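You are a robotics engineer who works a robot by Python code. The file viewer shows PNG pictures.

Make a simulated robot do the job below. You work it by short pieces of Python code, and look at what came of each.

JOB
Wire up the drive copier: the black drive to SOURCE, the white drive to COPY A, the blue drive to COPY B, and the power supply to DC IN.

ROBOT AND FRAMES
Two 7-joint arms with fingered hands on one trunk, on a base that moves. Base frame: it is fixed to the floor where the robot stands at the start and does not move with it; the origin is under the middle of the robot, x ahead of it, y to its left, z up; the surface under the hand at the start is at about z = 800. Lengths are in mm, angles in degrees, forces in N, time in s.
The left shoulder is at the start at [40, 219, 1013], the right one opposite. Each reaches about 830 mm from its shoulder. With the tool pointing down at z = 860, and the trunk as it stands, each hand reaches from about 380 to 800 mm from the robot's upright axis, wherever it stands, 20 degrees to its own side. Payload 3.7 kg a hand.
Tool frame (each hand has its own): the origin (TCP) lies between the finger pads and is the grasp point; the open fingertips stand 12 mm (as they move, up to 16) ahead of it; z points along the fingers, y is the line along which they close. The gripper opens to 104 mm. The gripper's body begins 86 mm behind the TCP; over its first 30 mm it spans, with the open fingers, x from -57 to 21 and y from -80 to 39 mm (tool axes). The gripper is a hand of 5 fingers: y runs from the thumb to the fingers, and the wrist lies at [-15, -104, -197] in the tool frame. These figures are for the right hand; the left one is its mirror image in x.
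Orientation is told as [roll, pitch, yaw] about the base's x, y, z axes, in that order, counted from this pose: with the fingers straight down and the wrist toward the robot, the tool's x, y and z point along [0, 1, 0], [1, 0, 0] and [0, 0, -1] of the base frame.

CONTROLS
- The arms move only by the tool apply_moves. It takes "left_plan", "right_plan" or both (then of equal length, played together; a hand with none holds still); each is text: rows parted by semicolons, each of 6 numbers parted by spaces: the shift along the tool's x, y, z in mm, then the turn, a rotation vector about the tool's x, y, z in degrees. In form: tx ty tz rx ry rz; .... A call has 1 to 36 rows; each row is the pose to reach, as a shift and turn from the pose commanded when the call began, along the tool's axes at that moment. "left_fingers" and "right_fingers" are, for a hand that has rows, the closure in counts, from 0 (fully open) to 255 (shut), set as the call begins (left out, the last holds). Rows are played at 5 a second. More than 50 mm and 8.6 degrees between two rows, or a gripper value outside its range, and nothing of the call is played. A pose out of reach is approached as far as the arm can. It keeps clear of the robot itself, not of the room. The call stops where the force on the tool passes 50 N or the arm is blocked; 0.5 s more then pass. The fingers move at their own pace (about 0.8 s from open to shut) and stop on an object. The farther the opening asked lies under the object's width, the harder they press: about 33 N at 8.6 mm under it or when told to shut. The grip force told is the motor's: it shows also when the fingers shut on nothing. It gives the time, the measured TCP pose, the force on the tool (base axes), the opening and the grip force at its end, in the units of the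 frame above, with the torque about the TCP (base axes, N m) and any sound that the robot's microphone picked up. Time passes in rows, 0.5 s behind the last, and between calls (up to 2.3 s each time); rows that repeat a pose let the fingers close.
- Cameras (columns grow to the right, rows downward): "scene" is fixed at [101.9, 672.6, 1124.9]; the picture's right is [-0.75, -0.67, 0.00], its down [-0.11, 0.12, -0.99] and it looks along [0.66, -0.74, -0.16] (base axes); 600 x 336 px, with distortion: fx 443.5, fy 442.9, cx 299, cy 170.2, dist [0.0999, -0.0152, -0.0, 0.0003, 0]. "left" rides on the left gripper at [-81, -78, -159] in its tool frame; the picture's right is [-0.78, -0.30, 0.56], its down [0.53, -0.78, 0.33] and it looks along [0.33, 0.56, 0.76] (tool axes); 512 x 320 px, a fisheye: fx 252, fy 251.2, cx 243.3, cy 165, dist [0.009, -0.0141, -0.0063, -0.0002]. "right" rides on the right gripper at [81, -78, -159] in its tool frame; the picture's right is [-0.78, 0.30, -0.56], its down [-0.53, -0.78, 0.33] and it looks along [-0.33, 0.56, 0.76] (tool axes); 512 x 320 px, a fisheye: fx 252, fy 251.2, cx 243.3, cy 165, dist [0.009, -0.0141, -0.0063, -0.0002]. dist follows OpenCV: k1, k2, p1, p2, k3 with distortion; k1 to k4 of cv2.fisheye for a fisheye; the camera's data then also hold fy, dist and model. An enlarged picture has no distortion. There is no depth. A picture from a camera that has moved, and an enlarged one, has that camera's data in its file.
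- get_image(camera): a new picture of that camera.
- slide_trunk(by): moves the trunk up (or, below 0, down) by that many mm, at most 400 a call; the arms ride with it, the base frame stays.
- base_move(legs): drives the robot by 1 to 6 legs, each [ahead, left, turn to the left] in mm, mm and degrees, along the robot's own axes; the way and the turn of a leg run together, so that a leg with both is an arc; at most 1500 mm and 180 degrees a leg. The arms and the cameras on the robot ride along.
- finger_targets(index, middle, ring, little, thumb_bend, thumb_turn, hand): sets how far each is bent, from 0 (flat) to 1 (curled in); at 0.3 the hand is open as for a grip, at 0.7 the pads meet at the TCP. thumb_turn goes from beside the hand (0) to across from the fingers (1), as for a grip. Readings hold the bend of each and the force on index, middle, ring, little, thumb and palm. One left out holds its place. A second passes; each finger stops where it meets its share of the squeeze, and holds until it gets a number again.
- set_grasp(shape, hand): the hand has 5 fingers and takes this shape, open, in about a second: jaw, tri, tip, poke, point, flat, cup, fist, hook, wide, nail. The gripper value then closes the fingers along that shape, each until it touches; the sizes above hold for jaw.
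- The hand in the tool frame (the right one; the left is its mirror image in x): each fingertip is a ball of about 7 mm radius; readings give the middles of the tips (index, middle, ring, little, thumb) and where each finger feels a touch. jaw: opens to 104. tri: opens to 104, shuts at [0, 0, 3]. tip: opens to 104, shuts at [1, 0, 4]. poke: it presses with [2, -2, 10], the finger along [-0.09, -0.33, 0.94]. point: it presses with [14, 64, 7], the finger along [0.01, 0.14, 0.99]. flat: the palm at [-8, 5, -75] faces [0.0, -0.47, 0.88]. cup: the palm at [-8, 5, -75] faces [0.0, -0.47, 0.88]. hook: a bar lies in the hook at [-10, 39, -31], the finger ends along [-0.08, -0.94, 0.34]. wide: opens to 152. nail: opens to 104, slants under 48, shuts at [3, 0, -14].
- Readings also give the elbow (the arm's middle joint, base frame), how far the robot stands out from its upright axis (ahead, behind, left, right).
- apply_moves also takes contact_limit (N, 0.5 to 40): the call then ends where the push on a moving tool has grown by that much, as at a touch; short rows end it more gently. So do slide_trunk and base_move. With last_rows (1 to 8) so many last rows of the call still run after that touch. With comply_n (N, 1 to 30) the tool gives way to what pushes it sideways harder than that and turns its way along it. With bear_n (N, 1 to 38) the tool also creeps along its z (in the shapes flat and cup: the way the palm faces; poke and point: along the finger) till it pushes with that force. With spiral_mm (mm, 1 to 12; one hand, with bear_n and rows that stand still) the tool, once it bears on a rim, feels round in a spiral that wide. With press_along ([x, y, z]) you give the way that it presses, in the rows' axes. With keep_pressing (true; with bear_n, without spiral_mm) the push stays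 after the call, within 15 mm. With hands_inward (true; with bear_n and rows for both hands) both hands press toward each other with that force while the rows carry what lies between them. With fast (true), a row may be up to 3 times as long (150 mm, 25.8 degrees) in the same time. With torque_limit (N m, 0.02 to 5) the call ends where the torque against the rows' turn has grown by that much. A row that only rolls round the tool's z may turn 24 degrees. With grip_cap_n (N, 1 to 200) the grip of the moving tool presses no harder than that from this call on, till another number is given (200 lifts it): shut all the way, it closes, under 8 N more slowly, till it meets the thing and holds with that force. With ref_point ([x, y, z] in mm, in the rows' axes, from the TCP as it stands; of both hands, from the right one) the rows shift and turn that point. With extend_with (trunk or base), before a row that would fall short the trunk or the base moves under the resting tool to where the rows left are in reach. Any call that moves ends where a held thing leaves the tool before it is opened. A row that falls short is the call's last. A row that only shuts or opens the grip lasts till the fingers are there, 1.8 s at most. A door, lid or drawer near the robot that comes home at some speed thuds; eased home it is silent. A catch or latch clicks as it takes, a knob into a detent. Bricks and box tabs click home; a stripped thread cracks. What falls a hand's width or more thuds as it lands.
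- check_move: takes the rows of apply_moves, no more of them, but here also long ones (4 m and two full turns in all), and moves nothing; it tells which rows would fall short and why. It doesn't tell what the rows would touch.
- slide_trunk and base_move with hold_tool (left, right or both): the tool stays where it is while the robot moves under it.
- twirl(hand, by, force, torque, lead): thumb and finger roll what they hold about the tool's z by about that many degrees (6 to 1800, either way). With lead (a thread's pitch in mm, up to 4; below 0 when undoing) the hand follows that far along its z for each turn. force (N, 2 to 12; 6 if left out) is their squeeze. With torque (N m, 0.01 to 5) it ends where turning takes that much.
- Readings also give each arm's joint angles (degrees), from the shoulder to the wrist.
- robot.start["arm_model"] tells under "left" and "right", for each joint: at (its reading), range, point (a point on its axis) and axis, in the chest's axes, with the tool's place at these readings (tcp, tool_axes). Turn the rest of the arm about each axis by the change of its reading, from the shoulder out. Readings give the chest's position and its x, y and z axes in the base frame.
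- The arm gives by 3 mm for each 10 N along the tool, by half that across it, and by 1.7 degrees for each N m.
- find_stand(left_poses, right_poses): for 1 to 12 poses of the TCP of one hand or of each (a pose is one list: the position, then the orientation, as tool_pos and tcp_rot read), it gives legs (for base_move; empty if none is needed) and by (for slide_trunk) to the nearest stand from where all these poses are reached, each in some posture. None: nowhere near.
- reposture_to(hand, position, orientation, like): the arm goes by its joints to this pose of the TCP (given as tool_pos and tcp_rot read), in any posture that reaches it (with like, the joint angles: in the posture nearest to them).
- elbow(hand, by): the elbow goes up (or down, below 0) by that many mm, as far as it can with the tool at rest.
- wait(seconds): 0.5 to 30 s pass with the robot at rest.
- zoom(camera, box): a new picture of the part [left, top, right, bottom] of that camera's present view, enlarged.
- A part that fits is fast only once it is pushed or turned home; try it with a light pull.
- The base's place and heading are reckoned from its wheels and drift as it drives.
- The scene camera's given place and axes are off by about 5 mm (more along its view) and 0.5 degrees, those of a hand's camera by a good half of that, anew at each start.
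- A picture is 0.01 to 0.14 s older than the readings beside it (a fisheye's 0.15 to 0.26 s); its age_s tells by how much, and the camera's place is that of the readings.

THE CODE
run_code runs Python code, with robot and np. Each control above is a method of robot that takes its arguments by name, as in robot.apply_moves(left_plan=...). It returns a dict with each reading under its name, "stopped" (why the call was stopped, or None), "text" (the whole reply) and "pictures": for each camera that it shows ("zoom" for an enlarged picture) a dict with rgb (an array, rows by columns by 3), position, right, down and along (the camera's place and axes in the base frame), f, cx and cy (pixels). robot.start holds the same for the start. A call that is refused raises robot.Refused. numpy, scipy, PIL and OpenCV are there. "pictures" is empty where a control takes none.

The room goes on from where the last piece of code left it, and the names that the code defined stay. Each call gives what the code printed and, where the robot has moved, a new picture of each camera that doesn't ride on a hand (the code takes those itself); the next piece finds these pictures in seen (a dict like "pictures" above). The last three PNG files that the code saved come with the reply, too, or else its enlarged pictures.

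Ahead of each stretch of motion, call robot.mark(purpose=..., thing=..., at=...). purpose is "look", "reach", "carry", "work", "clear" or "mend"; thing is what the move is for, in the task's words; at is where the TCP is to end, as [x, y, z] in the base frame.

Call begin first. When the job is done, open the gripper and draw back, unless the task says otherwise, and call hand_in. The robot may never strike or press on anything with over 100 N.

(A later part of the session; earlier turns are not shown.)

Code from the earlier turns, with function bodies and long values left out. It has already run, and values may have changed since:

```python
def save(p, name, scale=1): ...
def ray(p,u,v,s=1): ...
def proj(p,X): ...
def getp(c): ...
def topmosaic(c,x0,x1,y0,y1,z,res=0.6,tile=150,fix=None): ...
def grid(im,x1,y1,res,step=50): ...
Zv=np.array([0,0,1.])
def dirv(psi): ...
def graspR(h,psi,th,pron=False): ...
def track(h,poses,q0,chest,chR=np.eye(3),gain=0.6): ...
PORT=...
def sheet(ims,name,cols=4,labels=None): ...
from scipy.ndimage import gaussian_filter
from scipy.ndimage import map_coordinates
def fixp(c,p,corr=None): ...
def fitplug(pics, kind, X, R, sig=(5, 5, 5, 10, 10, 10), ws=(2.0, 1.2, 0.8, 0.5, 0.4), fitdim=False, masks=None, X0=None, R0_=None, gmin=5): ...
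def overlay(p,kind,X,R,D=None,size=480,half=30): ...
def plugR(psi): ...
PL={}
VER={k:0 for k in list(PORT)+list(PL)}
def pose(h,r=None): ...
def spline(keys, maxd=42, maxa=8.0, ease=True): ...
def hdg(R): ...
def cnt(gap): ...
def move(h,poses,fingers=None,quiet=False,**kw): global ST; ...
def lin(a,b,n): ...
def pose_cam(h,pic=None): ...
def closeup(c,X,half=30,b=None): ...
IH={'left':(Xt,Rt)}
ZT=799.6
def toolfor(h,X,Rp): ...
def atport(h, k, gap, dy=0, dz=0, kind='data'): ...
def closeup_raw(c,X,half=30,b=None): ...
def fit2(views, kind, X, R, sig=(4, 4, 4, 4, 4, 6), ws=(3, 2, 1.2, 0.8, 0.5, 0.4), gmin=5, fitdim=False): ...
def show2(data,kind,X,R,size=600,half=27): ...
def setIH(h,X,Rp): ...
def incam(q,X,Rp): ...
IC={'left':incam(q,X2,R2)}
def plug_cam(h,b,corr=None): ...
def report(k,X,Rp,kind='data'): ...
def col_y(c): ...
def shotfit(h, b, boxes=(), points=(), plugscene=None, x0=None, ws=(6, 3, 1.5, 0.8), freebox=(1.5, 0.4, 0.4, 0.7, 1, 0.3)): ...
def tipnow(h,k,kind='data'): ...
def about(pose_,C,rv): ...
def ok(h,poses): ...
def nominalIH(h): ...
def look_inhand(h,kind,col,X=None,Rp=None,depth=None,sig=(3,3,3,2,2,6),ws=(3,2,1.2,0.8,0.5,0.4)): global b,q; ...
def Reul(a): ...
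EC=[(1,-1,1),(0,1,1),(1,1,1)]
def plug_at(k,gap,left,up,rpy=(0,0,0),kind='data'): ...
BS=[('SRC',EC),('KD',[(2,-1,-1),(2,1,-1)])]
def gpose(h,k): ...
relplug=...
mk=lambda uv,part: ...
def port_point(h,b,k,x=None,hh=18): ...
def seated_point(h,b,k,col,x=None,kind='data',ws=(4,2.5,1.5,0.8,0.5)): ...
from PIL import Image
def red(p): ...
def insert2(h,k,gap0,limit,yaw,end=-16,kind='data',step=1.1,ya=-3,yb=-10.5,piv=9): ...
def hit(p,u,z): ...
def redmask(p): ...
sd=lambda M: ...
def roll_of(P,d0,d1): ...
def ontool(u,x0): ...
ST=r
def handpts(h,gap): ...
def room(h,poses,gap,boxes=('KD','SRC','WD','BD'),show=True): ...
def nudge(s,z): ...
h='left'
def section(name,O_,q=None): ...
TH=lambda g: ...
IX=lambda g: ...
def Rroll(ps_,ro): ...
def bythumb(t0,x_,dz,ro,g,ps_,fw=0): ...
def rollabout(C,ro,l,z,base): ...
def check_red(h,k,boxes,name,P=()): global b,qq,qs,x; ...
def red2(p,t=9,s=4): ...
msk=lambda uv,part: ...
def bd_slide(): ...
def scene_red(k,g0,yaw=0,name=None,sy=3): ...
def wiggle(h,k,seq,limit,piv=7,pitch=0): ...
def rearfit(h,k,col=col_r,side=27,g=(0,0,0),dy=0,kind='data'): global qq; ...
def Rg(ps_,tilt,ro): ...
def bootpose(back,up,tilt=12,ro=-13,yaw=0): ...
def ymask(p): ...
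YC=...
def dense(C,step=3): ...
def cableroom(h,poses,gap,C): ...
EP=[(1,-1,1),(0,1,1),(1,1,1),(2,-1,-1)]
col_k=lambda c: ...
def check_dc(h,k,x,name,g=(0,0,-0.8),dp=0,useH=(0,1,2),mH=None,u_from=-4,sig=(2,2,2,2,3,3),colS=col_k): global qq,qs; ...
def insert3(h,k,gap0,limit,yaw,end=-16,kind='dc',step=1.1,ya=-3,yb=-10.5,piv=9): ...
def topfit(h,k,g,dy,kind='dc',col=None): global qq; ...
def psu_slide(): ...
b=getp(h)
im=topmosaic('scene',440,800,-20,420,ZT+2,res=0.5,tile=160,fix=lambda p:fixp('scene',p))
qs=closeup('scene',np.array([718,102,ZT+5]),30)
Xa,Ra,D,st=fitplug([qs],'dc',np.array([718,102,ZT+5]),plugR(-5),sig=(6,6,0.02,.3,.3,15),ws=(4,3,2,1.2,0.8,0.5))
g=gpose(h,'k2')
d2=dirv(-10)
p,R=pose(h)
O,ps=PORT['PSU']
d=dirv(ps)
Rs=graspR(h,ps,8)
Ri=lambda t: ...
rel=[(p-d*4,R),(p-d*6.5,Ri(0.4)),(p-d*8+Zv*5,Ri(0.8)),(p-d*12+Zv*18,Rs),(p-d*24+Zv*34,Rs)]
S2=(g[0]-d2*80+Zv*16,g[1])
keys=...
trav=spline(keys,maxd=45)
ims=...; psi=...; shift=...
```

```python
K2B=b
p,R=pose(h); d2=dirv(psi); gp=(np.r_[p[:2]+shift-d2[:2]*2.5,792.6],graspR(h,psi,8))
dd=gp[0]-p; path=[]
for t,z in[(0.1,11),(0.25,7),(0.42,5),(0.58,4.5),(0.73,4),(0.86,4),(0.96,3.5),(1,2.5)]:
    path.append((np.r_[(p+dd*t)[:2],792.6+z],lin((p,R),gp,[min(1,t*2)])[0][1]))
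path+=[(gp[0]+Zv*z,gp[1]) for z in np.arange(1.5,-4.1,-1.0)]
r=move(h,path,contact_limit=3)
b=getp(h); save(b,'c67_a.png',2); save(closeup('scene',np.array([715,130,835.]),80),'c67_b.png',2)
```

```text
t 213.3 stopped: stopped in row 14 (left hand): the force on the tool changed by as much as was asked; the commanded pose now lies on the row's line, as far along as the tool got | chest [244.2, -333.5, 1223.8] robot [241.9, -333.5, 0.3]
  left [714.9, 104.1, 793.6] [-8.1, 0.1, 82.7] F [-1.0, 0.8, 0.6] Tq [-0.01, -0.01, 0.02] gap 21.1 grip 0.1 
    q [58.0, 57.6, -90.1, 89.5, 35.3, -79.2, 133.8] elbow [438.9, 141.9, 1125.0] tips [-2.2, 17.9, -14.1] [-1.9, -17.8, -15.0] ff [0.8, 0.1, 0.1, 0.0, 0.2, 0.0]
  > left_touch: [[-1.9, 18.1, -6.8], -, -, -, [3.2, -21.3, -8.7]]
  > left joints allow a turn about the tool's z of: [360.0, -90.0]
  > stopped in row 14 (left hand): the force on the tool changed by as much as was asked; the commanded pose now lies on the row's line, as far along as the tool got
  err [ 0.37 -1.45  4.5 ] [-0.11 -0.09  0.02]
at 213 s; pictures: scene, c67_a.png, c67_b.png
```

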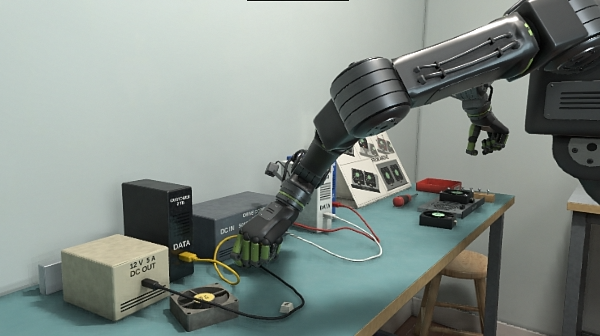

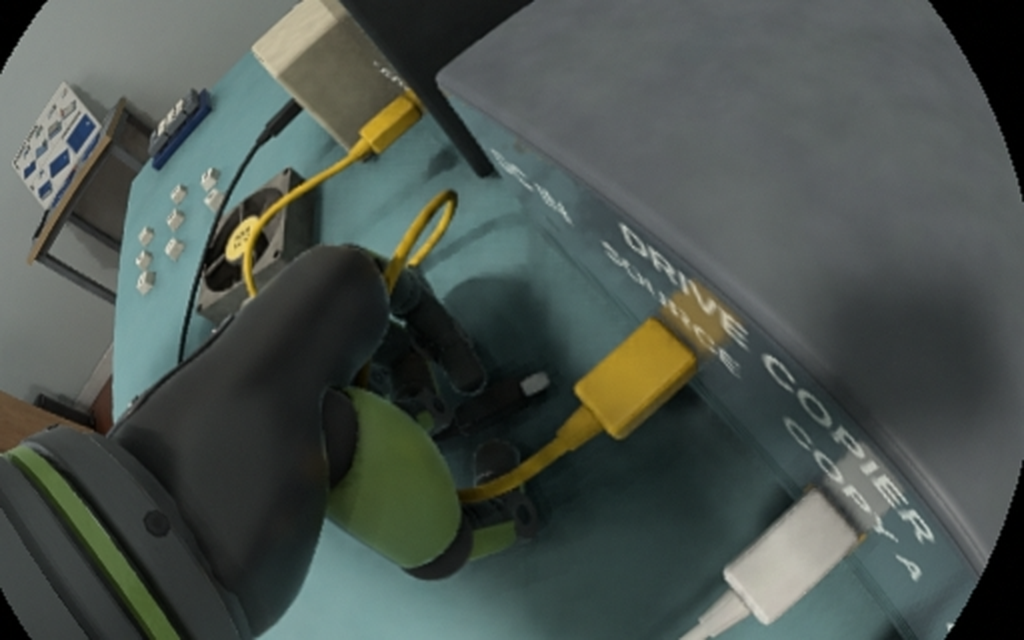

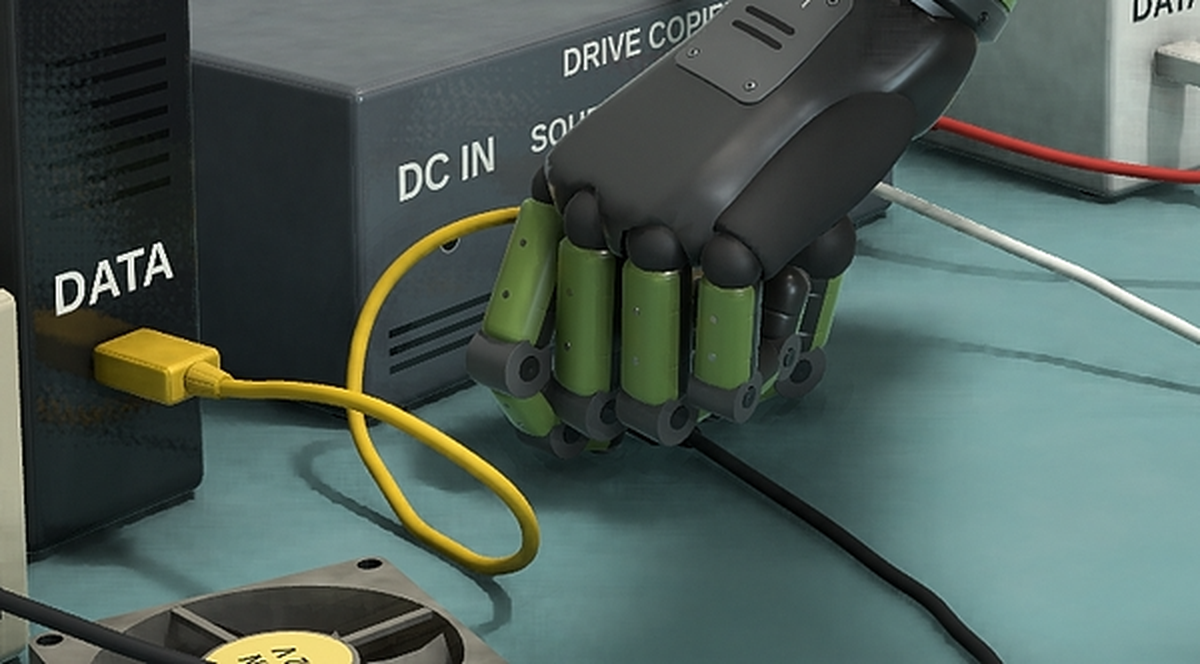

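```python
r=move(h,[pose(h)]*4,255,grip_cap_n=15)
b=getp(h); pc,Rc=pose_cam(h,b); q=closeup(h,pc+Rc@np.array([-5,-0.5,-25]),48,b)
im=np.asarray(q['rgb']).astype(np.float32); Image.fromarray((np.clip(im/140,0,1)**0.6*255).astype(np.uint8)).resize((900,900),Image.LANCZOS).save('c68_a.png')
```

```text
t 214.6 stopped: None | chest [244.3, -333.5, 1223.8] robot [241.9, -333.5, 0.3]
  left [714.9, 104.2, 793.5] [-8.2, 0.0, 82.6] F [0.1, 0.4, 0.7] Tq [0.02, -0.03, 0.01] gap 7.2 grip 15.1 
    q [58.0, 57.6, -90.1, 89.5, 35.3, -79.1, 133.7] elbow [438.9, 141.9, 1125.0] tips [-3.8, 8.7, -14.1] [-3.0, -11.7, -15.8] ff [13.3, 0.1, 0.1, 0.1, 12.6, 0.0]
  > left_mean force: [-0.2, 0.39, 1.12]
  > left_touch: [[-1.6, 5.4, -8.5], -, -, -, [-1.2, -7.4, -11.2]]
  > right_mean force: [-0.05, -0.01, 0.07]
  > left joints allow a turn about the tool's z of: [360.0, -90.0]
  err [ 0.   0.1 -0.1] [ 0.09 -0.11 -0.1 ]
at 215 s; pictures: scene, c68_a.png
```

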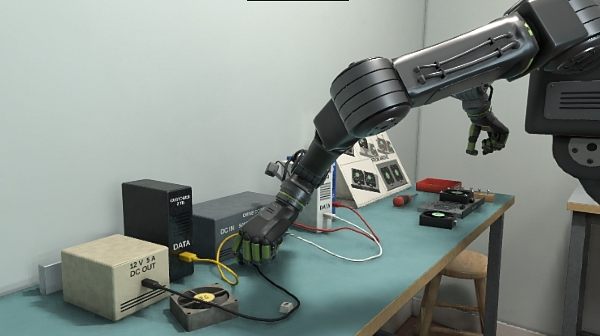

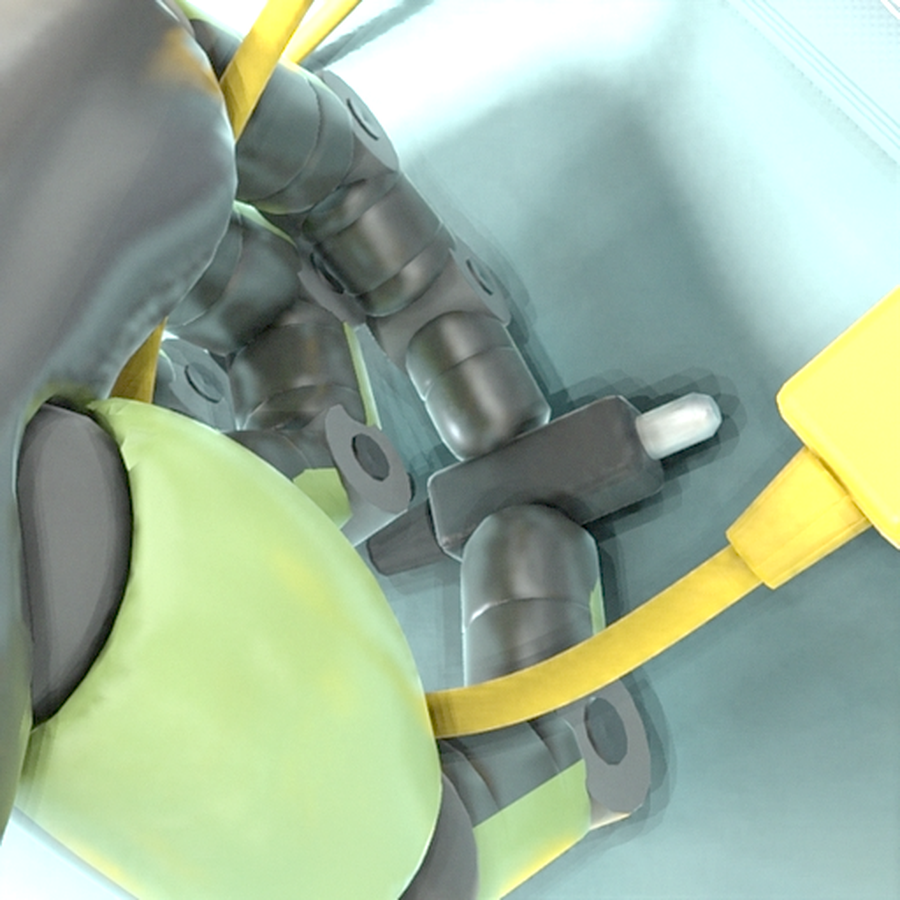

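```python
p,R=pose(h)
robot.mark(purpose='carry',thing='power cable plug to DC IN',at=[float(v) for v in atport(h,'DCIN',8,kind='dc')[0]])
path=[(p-d2*s+Zv*z,R) for s,z in[(2,2),(10,3),(22,3.5),(36,4),(50,4.5),(64,6),(76,9)]]
r=move(h,path,contact_limit=3)
b=getp(h); save(b,'c69_a.png',2); save(closeup('scene',np.array([620,160,825.]),120),'c69_b.png',2)
pc,Rc=pose_cam(h,b); ims=look_inhand(h,'dc',None,X=pc+Rc@np.array([-6,-1.5,-10.8]),Rp=plugR(psi)); sheet(ims,'c69_c.png',2)
```

```text
t 218.7 stopped: None | chest [243.8, -333.3, 1223.8] robot [241.9, -333.5, 0.3]
  left [640.1, 112.9, 802.6] [-8.2, 0.0, 82.6] F [0.6, 0.1, -0.1] Tq [0.0, 0.01, 0.01] gap 4.0 grip 15.2 
    q [53.1, 68.9, -90.2, 105.9, 31.5, -81.1, 140.0] elbow [385.6, 174.9, 1144.1] tips [-5.0, 9.9, -13.4] [-2.3, -11.4, -14.9] ff [14.1, 0.0, 0.0, 0.0, 14.1, 0.0]
  > left_touch: [[-1.5, 5.0, -9.6], -, -, -, [0.0, -6.8, -10.7]]
  > left joints allow a turn about the tool's z of: [360.0, -60.0]
  err [ 0.58 -0.98  0.1 ] [0. 0. 0.]
fit [642.29 109.12 815.06] [ -1.98   0.34 -10.23] [(94, 0.08)] +- [0.19 0.3  0.64 1.   1.29 0.64] 
in camera [  3.51  31.16 175.33] range 178.1 | in tool [ -7.07  -3.15 -12.52] | turn to tool [-1.83  0.45 -3.03]
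at 219 s; pictures: scene, c69_a.png, c69_b.png, c69_c.png
```

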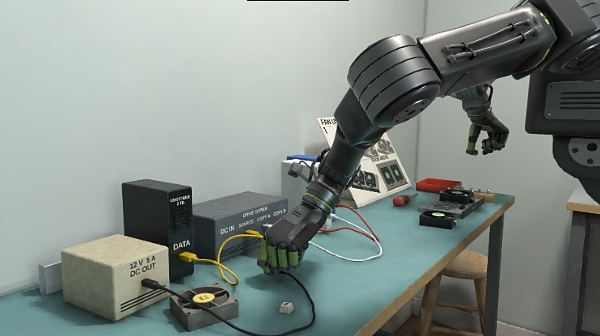

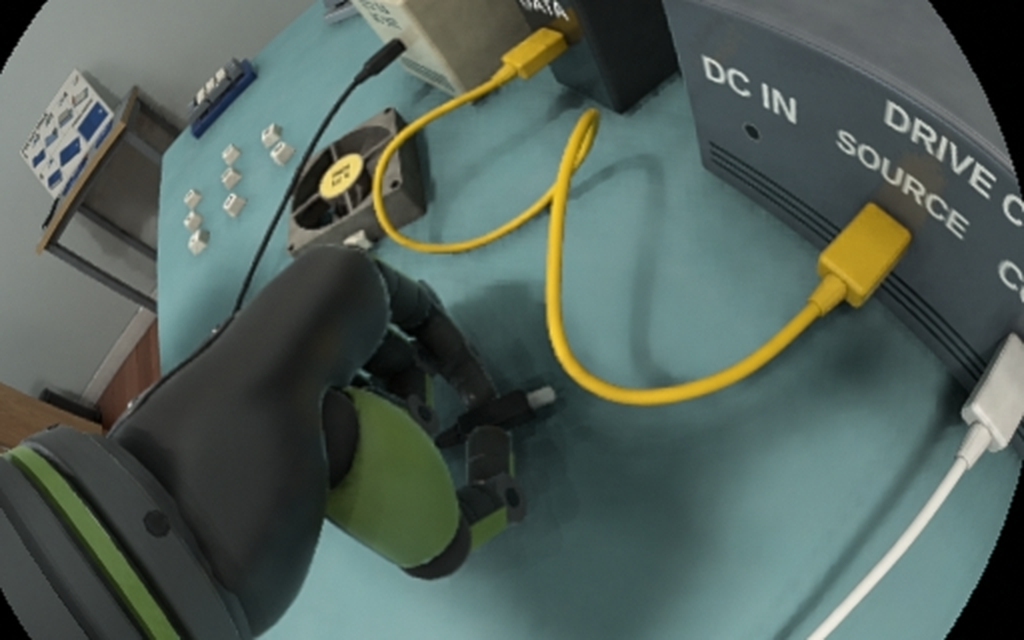

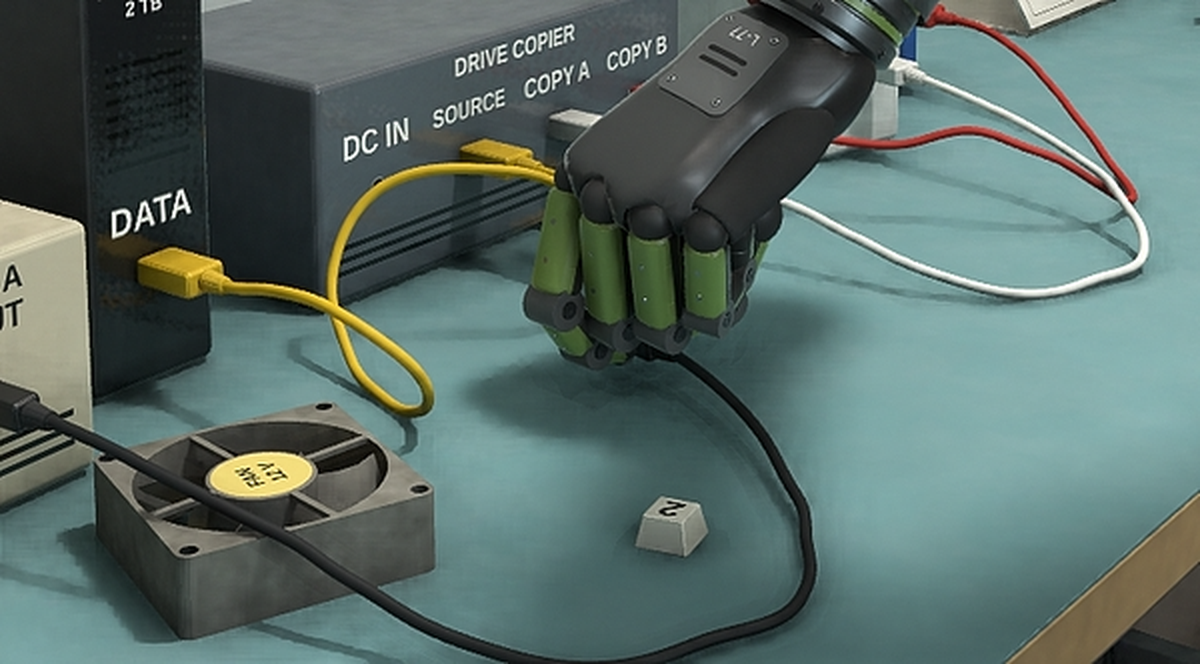

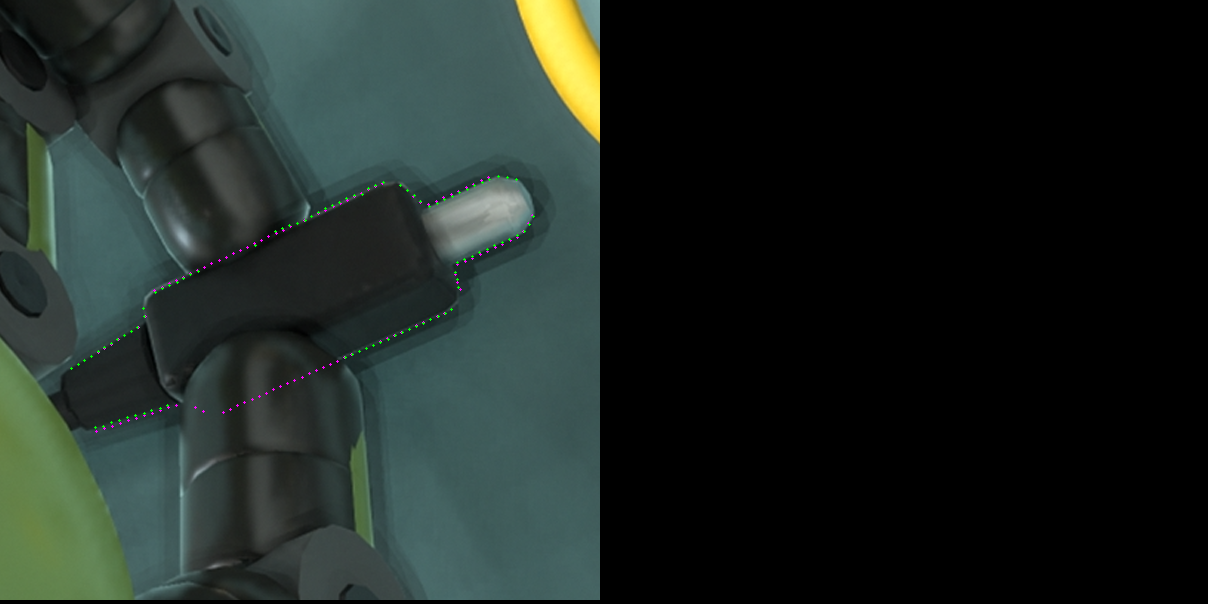

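```python
Pp=port_point(h,b,'DCIN')
for k,col in(('SRC',col_y),('CPA',None),('KD',col_y)):
    a,im=seated_point(h,b,k,col); Pp+=a
x,_,_=shotfit(h,b,(),Pp,ws=(1,)); Xn,Rn=plug_cam(h,b,x); report('DCIN',Xn,Rn,'dc'); XK2=x
YH=fixp(h,b,x); YS=closeup('scene',np.array([700,150,840.]),100); Ds=gaussian_filter(sd(ymask(YS)),1)
uh=np.array([(812,315),(770,355),(720,385),(660,399),(610,392),(572,368),(555,325),(553,270),(557,215),(565,170),(578,132),(592,114),(596,130),(580,165),(550,198),(510,228),(460,247),(410,245),(382,215),(380,175),(400,138),(450,108),(500,80)])/2
for u in uh:
    o,d_=ray(YH,*u); ts=np.arange(80,420,0.5); Xr_=o+ts[:,None]*d_; Xr_=Xr_[(Xr_[:,2]>799)&(Xr_[:,2]<900)]
    uv=proj(YS,Xr_); dd=map_coordinates(Ds,[uv[:,1],uv[:,0]],order=1,mode='constant',cval=99)
    loc=[i for i in range(1,len(dd)-1) if dd[i]<=dd[i-1] and dd[i]<dd[i+1] and dd[i]<3]
    print(u*2,[(np.round(Xr_[i]).astype(int).tolist(),round(float(dd[i]),1)) for i in loc])
```

```text
port DCIN 0.96 [-4.3  4.3]
fit [762.1   67.32 844.88] [-1.28 -0.06  4.96] [(142, 0.13)] +- [0.05 0.03 0.05 0.35 0.34 0.14] 
fit [768.32  10.79 844.85] [1.01 0.08 7.21] [(129, 0.07)] +- [0.05 0.02 0.05 0.37 0.31 0.13] 
fit [744.96 233.45 844.84] [-3.37  0.06  6.51] [(106, 0.1)] +- [0.07 0.09 0.05 0.26 0.25 0.37] 
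shot [ 2.86 -0.42 -1.55  0.08  0.06 -0.23] +- [0.78 0.98 0.67 0.24 0.3  0.29] box [] [] points [0.2, 0.4, 0.3, 0.3] scene []
tip to DCIN: gap 106.9  left -7.2  up -29.7 | roll pitch yaw [ -1.88   0.14 -16.27]
[812. 315.] [([740, 63, 844], -4.0)]
[770. 355.] []
[720. 385.] []
[660. 399.] []
[610. 392.] []
[572. 368.] [([682, 69, 892], 1.3)]
[555. 325.] []
[553. 270.] [([690, 109, 864], -3.9)]
[557. 215.] [([700, 117, 872], -6.1), ([700, 121, 868], -2.9), ([708, 172, 810], -2.6)]
[565. 170.] [([709, 125, 875], -4.0), ([711, 132, 868], -2.6), ([722, 181, 820], -3.3)]
[578. 132.] [([722, 144, 867], -2.5), ([733, 177, 838], -2.9), ([736, 189, 827], -3.1)]
[592. 114.] [([732, 153, 862], -2.5), ([733, 155, 861], -2.6), ([734, 158, 858], -2.2), ([734, 159, 857], -2.2), ([736, 162, 854], -2.6), ([737, 165, 852], -2.6), ([747, 193, 828], -2.8)]
[596. 130.] [([727, 142, 865], -2.5), ([738, 172, 838], -2.6), ([743, 185, 825], -3.1)]
[580. 165.] [([713, 125, 874], -2.9), ([715, 132, 867], -2.6), ([728, 179, 820], -4.0)]
[550. 198.] [([701, 122, 874], -5.3), ([702, 126, 869], -2.8), ([710, 177, 816], -2.5), ([711, 186, 807], -2.2)]
[510. 228.] [([688, 123, 872], -6.4), ([688, 180, 813], -2.3), ([688, 190, 802], -2.1)]
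[460. 247.] [([674, 127, 873], -4.0), ([665, 189, 812], -1.0), ([665, 195, 806], 1.1)]
[410. 245.] [([663, 136, 877], -4.0), ([647, 203, 819], 1.2)]
[382. 215.] [([661, 147, 883], -5.9), ([646, 214, 834], -2.3), ([643, 226, 826], -2.1)]
[380. 175.] [([667, 156, 889], -5.6), ([666, 162, 885], -2.6), ([656, 224, 846], -2.6), ([655, 232, 840], -2.3), ([649, 268, 818], -1.8), ([649, 271, 816], -1.2), ([649, 273, 815], -1.8), ([648, 276, 813], -0.6), ([648, 277, 812], -0.8), ([648, 279, 811], -2.5)]
[400. 138.] [([678, 162, 891], 2.2), ([677, 172, 885], -2.5), ([674, 224, 855], -2.6), ([674, 229, 852], -3.0)]
[450. 108.] [([697, 182, 877], -2.5), ([697, 183, 876], -2.5), ([697, 184, 876], -2.6), ([697, 189, 873], -2.3), ([697, 193, 871], -2.6), ([698, 195, 869], -2.6), ([700, 227, 850], -2.8)]
[500.  80.] [([726, 229, 845], -3.8)]
at 219 s; pictures: 1126_zoom.png, 1127_zoom.png, 1129_zoom.png
```

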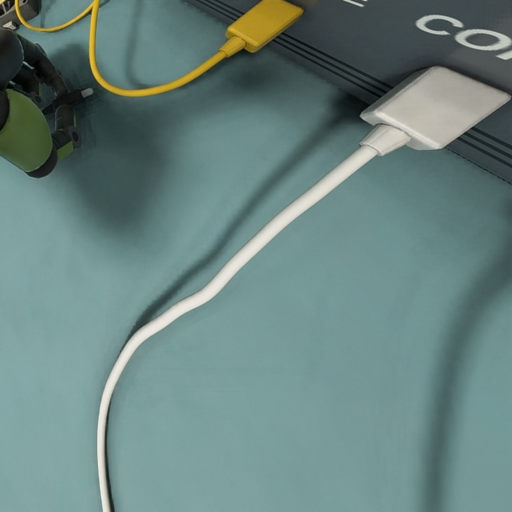

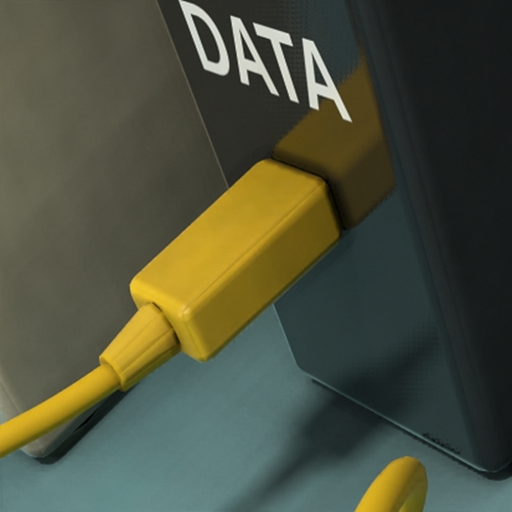

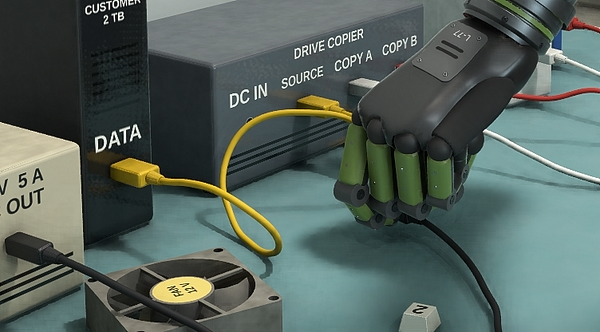

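```python
YC=np.array([(740,63,844),(712,65,843),(692,78,847),(685,95,856),(690,109,864),(700,121,868),(711,132,868),(722,144,867),(733,155,861),(738,168,845),(735,177,832),(725,180,820),(710,180,812),(688,186,806),(665,194,807),(647,204,819),(645,217,832),(656,226,845),(674,228,852),(700,227,850),(726,229,845)],float)
p,R=pose(h); print('by the landmarks',R.T@(Xn-p))
IH[h]=(np.array([-6.3,-2.2,-11.0]),graspR(h,0,8).T@Reul((0,0,-2.5)))
e=atport(h,'DCIN',9,kind='dc'); print(e[0])
keys=[(p,R),(np.array([642,114,842.]),graspR(h,-5,8)),(np.array([662,116,878.]),graspR(h,0,8)),(np.array([706,118,886.]),graspR(h,6,8)),(e[0]+[-4,0,32],e[1]),e]
path=spline(keys,maxd=30); cableroom(h,path,5,YC); room(h,path+[about(atport(h,'DCIN',-12,kind='dc'),PORT['DCIN'][0],Zv*6)],5,boxes=('KD','SRC'))
print([round(t[3]) for t in track(h,path,ST['left_joint angles'],np.array(ST['chest position']))])
print([np.round((a+R_@IH[h][0]+R_@IH[h][1][:,0]*23)).tolist() for a,R_ in path])
if ok(h,path+[about(atport(h,'DCIN',-16,kind='dc'),PORT['DCIN'][0],Zv*7)]):
    r=move(h,path)
    b=getp(h); save(b,'c70_a.png',2); save(closeup('scene',np.array([650,160,830.]),130),'c70_b.png',2)
```

```text
by the landmarks [ -7.74  -4.72 -11.56]
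[736.77 120.18 833.06]
42t 34t 32t 29i 21i 11i 2i -5c
{'table-index': (25, 0), 'SRC-index': (8, 8), 'SRC-curled': (23, 8), 'table-thumb': (26, 0), 'SRC-thumb': (1, 8)}
[28, 22, 17, 15, 15, 17, 19, 19]
[[667.0, 107.0, 829.0], [671.0, 109.0, 859.0], [685.0, 112.0, 885.0], [711.0, 115.0, 899.0], [740.0, 118.0, 896.0], [761.0, 121.0, 876.0], [765.0, 121.0, 855.0], [765.0, 121.0, 845.0]]
every row is in reach
t 220.6 stopped: None | chest [244.4, -333.8, 1224.0] robot [241.9, -333.5, 0.3]
  left [737.0, 121.9, 831.5] [-8.2, -0.1, 98.7] F [0.3, 0.4, 0.1] Tq [0.04, 0.02, -0.04] gap 4.0 grip 15.0 
    q [61.7, 53.5, -84.7, 81.6, 42.6, -90.2, 137.1] elbow [460.4, 129.0, 1130.7] tips [-5.0, 9.9, -13.4] [-2.3, -11.4, -14.9] ff [14.0, 0.0, 0.0, 0.1, 14.1, 0.0]
  > left_touch: [[-0.4, 4.0, -10.1], -, -, -, [0.1, -6.8, -10.7]]
  > left joints allow a turn about the tool's z of: [100.0, -80.0]
  err [ 0.23  1.72 -1.56] [ 0.13 -0.18  0.03]
at 221 s; pictures: scene, c70_a.png, c70_b.png
```

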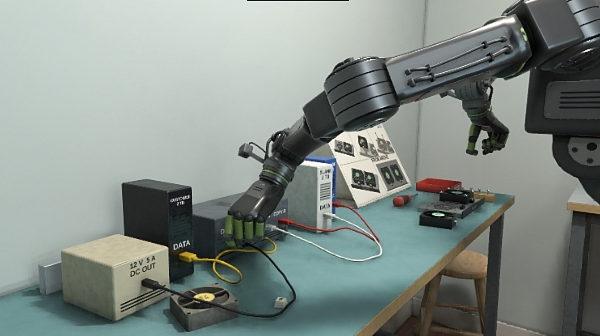

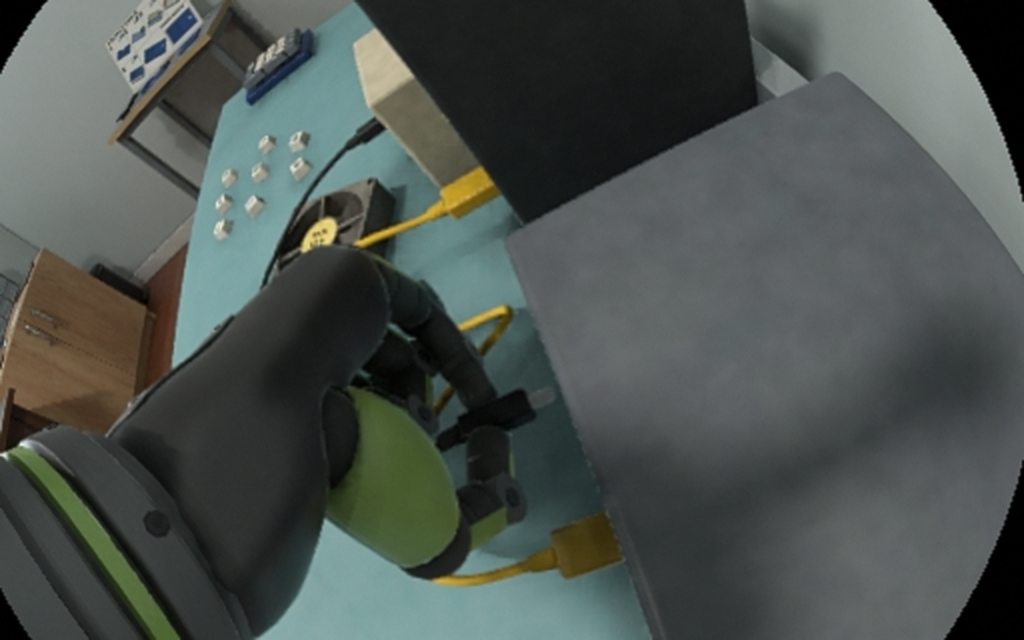

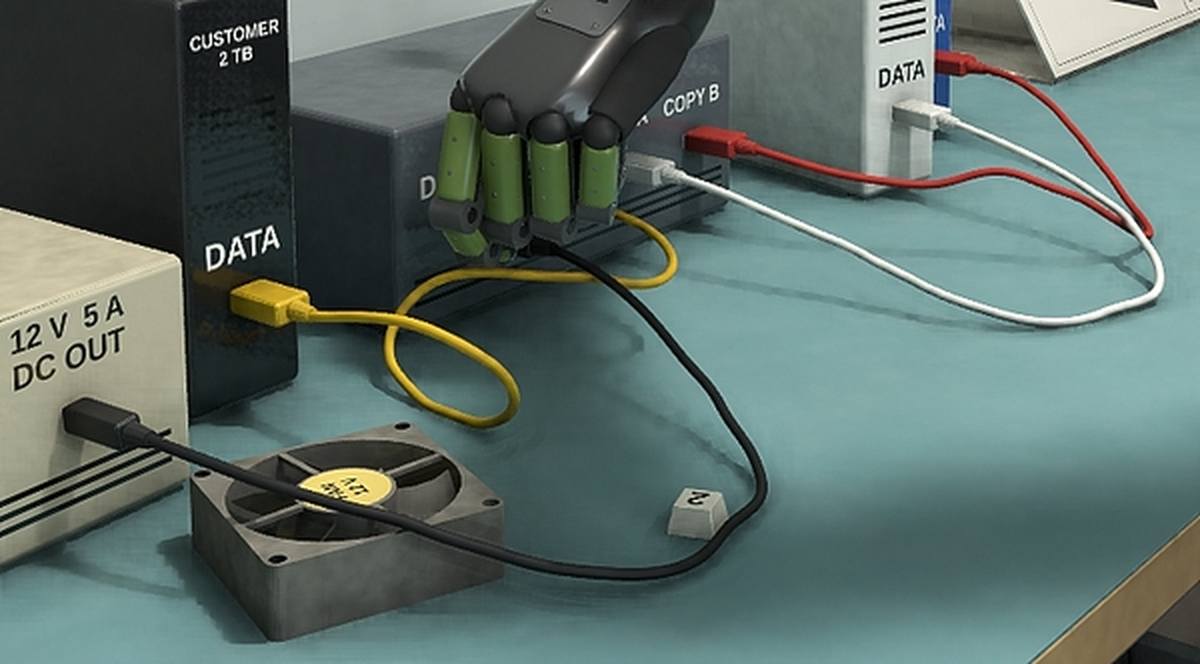

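```python
print(EC,BS)
BC=[('SRC',[(1,-1,1),(0,1,1)])]
x,SS,dB=shotfit(h,b,BC,ws=(7,4,2,1),freebox=(1,1.5,.5,.5,1,.3))
P=[];ims=[]
for k,col,kd in(('SRC',col_y,'data'),('KD',col_y,'data')):
    a,im=seated_point(h,b,k,col,x,kd); P+=a; ims+=im
x,SS,dB=shotfit(h,b,BC,P,x0=x,ws=(2,1),freebox=(1,1.5,.5,.5,1,.3))
Xl,Rl=plug_cam(h,b,x); report('DCIN',Xl,Rl,'dc')
qq=fixp(h,closeup_raw(h,Xl,34,b),x)
Xa,Ra,data=fit2([(qq,(0,1,2),None,1,None)],'dc',Xl,Rl,sig=(2,2,2,2,2,4),ws=(2,1.2,0.7,0.5)); report('DCIN',Xa,Ra,'dc'); ims+=show2(data,'dc',Xa,Ra,size=400)
c,Rc=incam(qq,Xa,Ra); print(np.linalg.norm(c)); IC[h]=(c*181.5/np.linalg.norm(c),Rc); Xl,Rl=plug_cam(h,b,x); report('DCIN',Xl,Rl,'dc')
sheet(ims,'c71_a.png',3)
qs=closeup('scene',Xl-Rl[:,0]*8,24); im=np.asarray(qs['rgb']).astype(np.float32); qb_=dict(qs); qb_['rgb']=(np.clip(im/130,0,1)**0.55*255).astype(np.uint8)
sheet([overlay(qb_,'dc',Xl,Rl,size=900,half=32)],'c71_b.png',1)
```

```text
[(1, -1, 1), (0, 1, 1), (1, 1, 1)] [('SRC', [(1, -1, 1), (0, 1, 1), (1, 1, 1)]), ('KD', [(2, -1, -1), (2, 1, -1)])]
shot [-3.02 -0.34  0.01  0.08 -0.13 -0.01] +- [0.94 1.44 2.47 0.44 0.4  0.25] box [-0.   -0.38  0.   -0.06  0.    0.01] [(34, 0.04)] points [] scene []
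fit [765.04  69.   844.81] [ 2.07 -0.09  5.32] [(82, 0.11)] +- [0.06 0.04 0.05 0.38 0.49 0.19] 
fit [747.56 233.4  844.85] [-1.82 -0.44  6.18] [(100, 0.1)] +- [0.07 0.07 0.05 0.45 0.33 0.37] 
shot [-3.23  1.   -3.85  0.1   0.08 -0.13] +- [0.75 1.26 0.73 0.32 0.22 0.17] box [ 0.   -0.95  0.   -0.18 -0.    0.05] [(36, 0.09)] points [0.4, 0.2] scene []
tip to DCIN: gap 9.7  left -2.6  up 4.7 | roll pitch yaw [-1.77  0.21 -0.18]
fit [740.66 117.12 847.5 ] [-0.03  1.91  6.18] [(99, 0.08)] +- [0.21 0.32 0.66 0.97 1.39 0.69] 
tip to DCIN: gap 10.3  left -1.5  up 1.9 | roll pitch yaw [-0.03  1.91  0.01]
180.49339329577234
tip to DCIN: gap 10.6  left -1.1  up 1.0 | roll pitch yaw [-0.03  1.91  0.01]
at 221 s; pictures: c71_a.png, c71_b.png
```

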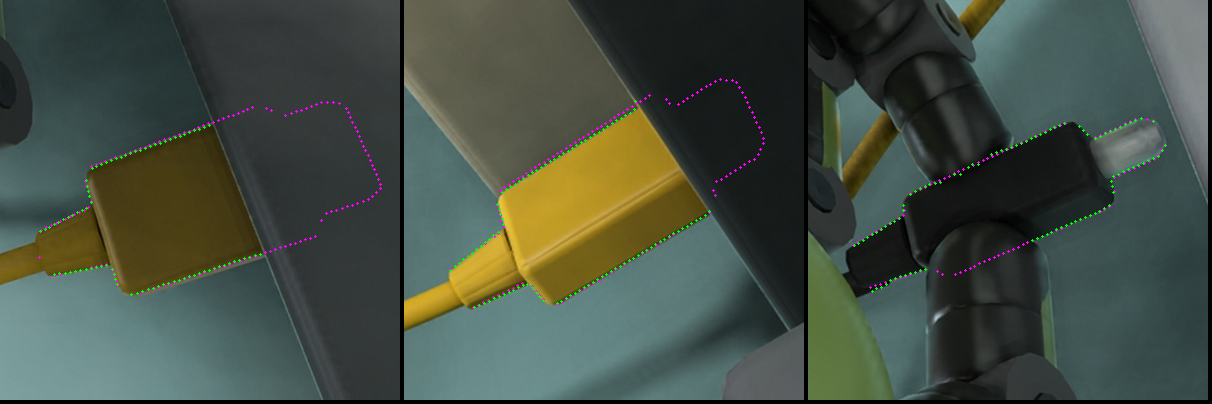

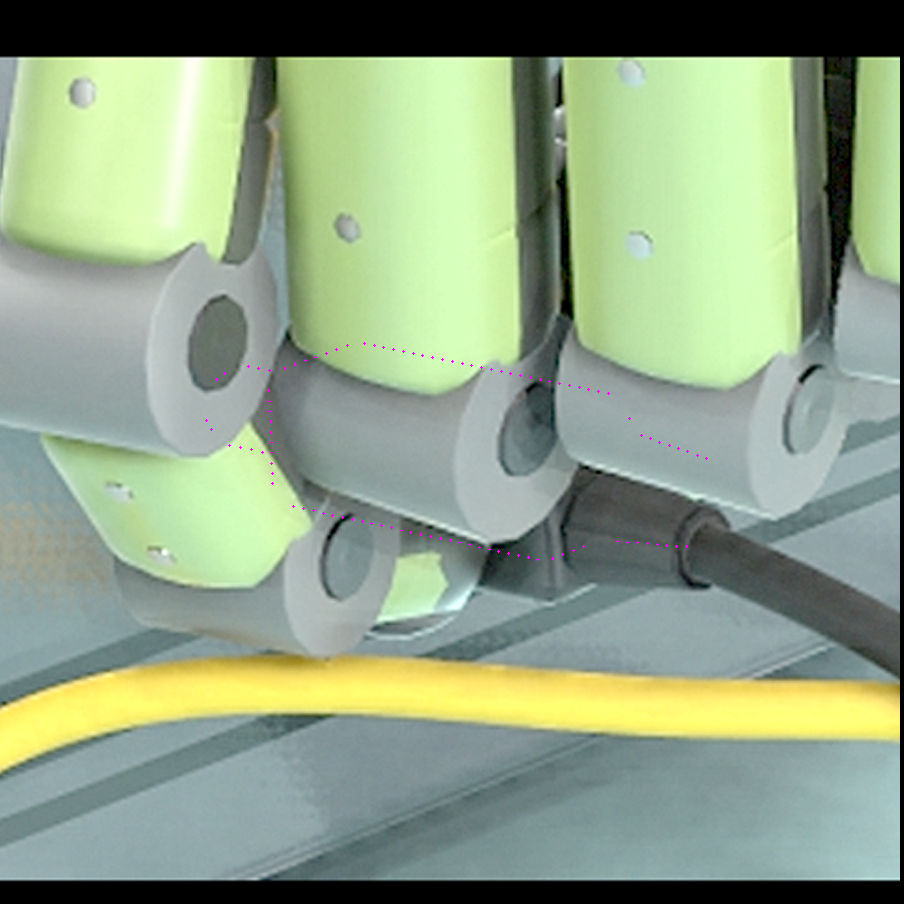

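```python
import inspect
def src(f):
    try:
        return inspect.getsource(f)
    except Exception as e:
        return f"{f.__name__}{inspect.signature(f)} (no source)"
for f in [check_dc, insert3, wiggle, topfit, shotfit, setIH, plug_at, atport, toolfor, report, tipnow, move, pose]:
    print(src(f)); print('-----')
print(h, kind, x, b)
```

```text
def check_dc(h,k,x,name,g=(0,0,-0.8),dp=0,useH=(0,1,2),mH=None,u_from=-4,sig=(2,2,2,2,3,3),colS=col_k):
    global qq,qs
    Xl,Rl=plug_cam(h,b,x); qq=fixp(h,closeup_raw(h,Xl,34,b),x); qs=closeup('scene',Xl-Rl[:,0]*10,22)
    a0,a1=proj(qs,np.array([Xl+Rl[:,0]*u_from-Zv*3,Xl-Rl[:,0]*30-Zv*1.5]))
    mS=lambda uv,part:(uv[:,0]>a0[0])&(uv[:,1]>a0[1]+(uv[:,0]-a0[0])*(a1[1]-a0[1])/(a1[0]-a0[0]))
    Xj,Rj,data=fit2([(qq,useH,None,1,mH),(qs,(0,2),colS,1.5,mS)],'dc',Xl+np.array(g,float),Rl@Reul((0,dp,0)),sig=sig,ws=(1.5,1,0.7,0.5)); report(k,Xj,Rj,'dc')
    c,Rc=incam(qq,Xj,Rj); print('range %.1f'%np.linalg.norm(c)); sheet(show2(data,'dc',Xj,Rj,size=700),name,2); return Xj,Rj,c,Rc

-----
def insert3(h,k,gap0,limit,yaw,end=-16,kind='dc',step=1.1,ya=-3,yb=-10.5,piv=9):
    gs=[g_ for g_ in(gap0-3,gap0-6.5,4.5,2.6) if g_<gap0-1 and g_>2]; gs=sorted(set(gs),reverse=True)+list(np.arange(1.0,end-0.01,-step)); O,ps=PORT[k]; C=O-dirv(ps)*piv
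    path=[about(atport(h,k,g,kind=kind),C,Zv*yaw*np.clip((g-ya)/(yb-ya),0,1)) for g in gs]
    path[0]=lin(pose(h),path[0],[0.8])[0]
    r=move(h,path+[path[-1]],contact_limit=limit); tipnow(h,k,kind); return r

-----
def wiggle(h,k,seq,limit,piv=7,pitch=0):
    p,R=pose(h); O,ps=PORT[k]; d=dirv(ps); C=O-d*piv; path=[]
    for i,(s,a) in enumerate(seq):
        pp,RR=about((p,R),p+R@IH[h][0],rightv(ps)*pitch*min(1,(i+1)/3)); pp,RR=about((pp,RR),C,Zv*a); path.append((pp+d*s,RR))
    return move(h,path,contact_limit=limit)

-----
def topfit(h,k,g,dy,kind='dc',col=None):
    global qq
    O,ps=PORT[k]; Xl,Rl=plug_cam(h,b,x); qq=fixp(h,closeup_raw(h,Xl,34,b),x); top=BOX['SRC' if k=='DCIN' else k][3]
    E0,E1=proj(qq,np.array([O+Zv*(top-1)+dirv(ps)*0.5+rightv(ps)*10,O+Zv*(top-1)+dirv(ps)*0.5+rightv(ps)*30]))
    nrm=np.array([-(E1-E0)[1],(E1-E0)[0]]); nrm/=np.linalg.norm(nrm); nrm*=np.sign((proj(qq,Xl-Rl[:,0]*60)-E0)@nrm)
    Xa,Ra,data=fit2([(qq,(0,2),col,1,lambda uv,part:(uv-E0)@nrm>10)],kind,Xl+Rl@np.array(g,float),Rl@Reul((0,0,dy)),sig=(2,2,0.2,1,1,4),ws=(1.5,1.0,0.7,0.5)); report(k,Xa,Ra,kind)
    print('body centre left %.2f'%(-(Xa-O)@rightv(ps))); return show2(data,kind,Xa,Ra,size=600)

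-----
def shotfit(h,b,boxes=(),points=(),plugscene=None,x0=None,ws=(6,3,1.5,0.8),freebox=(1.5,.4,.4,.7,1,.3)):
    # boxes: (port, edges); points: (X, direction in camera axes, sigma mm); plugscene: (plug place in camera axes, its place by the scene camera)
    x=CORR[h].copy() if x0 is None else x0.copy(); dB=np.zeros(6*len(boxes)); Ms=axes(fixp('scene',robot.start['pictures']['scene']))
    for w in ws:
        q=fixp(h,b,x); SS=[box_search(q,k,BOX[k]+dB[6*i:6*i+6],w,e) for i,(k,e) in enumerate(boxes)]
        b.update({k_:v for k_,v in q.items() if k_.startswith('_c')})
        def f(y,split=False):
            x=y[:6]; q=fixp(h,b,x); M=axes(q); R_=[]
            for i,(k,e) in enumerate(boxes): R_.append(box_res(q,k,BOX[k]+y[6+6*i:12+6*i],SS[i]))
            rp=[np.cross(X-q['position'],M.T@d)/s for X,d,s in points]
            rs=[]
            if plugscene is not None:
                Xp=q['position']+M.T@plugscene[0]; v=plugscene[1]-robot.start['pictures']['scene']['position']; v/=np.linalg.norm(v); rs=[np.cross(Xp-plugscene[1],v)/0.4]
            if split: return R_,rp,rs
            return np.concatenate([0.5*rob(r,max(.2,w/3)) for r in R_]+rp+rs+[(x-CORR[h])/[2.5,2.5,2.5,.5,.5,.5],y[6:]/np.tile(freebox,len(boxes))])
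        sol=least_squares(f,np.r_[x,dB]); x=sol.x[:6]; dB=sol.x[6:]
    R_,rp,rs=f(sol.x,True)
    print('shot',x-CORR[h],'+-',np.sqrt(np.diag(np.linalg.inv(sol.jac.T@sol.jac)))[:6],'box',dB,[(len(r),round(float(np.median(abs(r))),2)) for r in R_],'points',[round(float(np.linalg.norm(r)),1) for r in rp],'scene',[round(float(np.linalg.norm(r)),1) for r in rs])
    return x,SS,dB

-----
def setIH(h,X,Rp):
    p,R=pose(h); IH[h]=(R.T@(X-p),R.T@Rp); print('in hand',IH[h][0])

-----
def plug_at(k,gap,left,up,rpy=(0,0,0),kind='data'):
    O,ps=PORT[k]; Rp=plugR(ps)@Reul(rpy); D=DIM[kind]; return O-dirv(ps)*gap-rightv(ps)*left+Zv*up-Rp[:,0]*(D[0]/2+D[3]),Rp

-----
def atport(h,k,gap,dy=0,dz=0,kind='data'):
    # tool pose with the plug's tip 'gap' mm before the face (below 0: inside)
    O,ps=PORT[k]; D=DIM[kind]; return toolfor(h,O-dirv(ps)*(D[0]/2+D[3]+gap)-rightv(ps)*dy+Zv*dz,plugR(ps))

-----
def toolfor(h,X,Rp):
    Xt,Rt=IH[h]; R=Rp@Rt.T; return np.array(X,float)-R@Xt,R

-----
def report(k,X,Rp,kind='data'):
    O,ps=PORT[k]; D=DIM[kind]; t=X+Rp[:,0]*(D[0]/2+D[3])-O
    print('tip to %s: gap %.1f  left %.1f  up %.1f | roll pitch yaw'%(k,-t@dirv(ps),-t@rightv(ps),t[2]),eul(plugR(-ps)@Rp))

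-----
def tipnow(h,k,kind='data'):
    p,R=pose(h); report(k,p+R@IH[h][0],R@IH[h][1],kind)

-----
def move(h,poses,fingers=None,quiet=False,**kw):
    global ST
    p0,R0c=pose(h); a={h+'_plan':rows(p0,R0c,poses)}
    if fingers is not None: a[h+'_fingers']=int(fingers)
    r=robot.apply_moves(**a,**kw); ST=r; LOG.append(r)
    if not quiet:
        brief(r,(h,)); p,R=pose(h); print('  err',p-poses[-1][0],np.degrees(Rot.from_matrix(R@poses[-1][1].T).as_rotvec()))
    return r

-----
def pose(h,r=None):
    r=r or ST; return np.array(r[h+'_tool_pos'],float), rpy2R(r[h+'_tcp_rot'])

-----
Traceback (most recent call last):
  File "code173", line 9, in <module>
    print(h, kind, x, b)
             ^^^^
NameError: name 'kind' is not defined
at 221 s; pictures: none, as the robot has not moved
```

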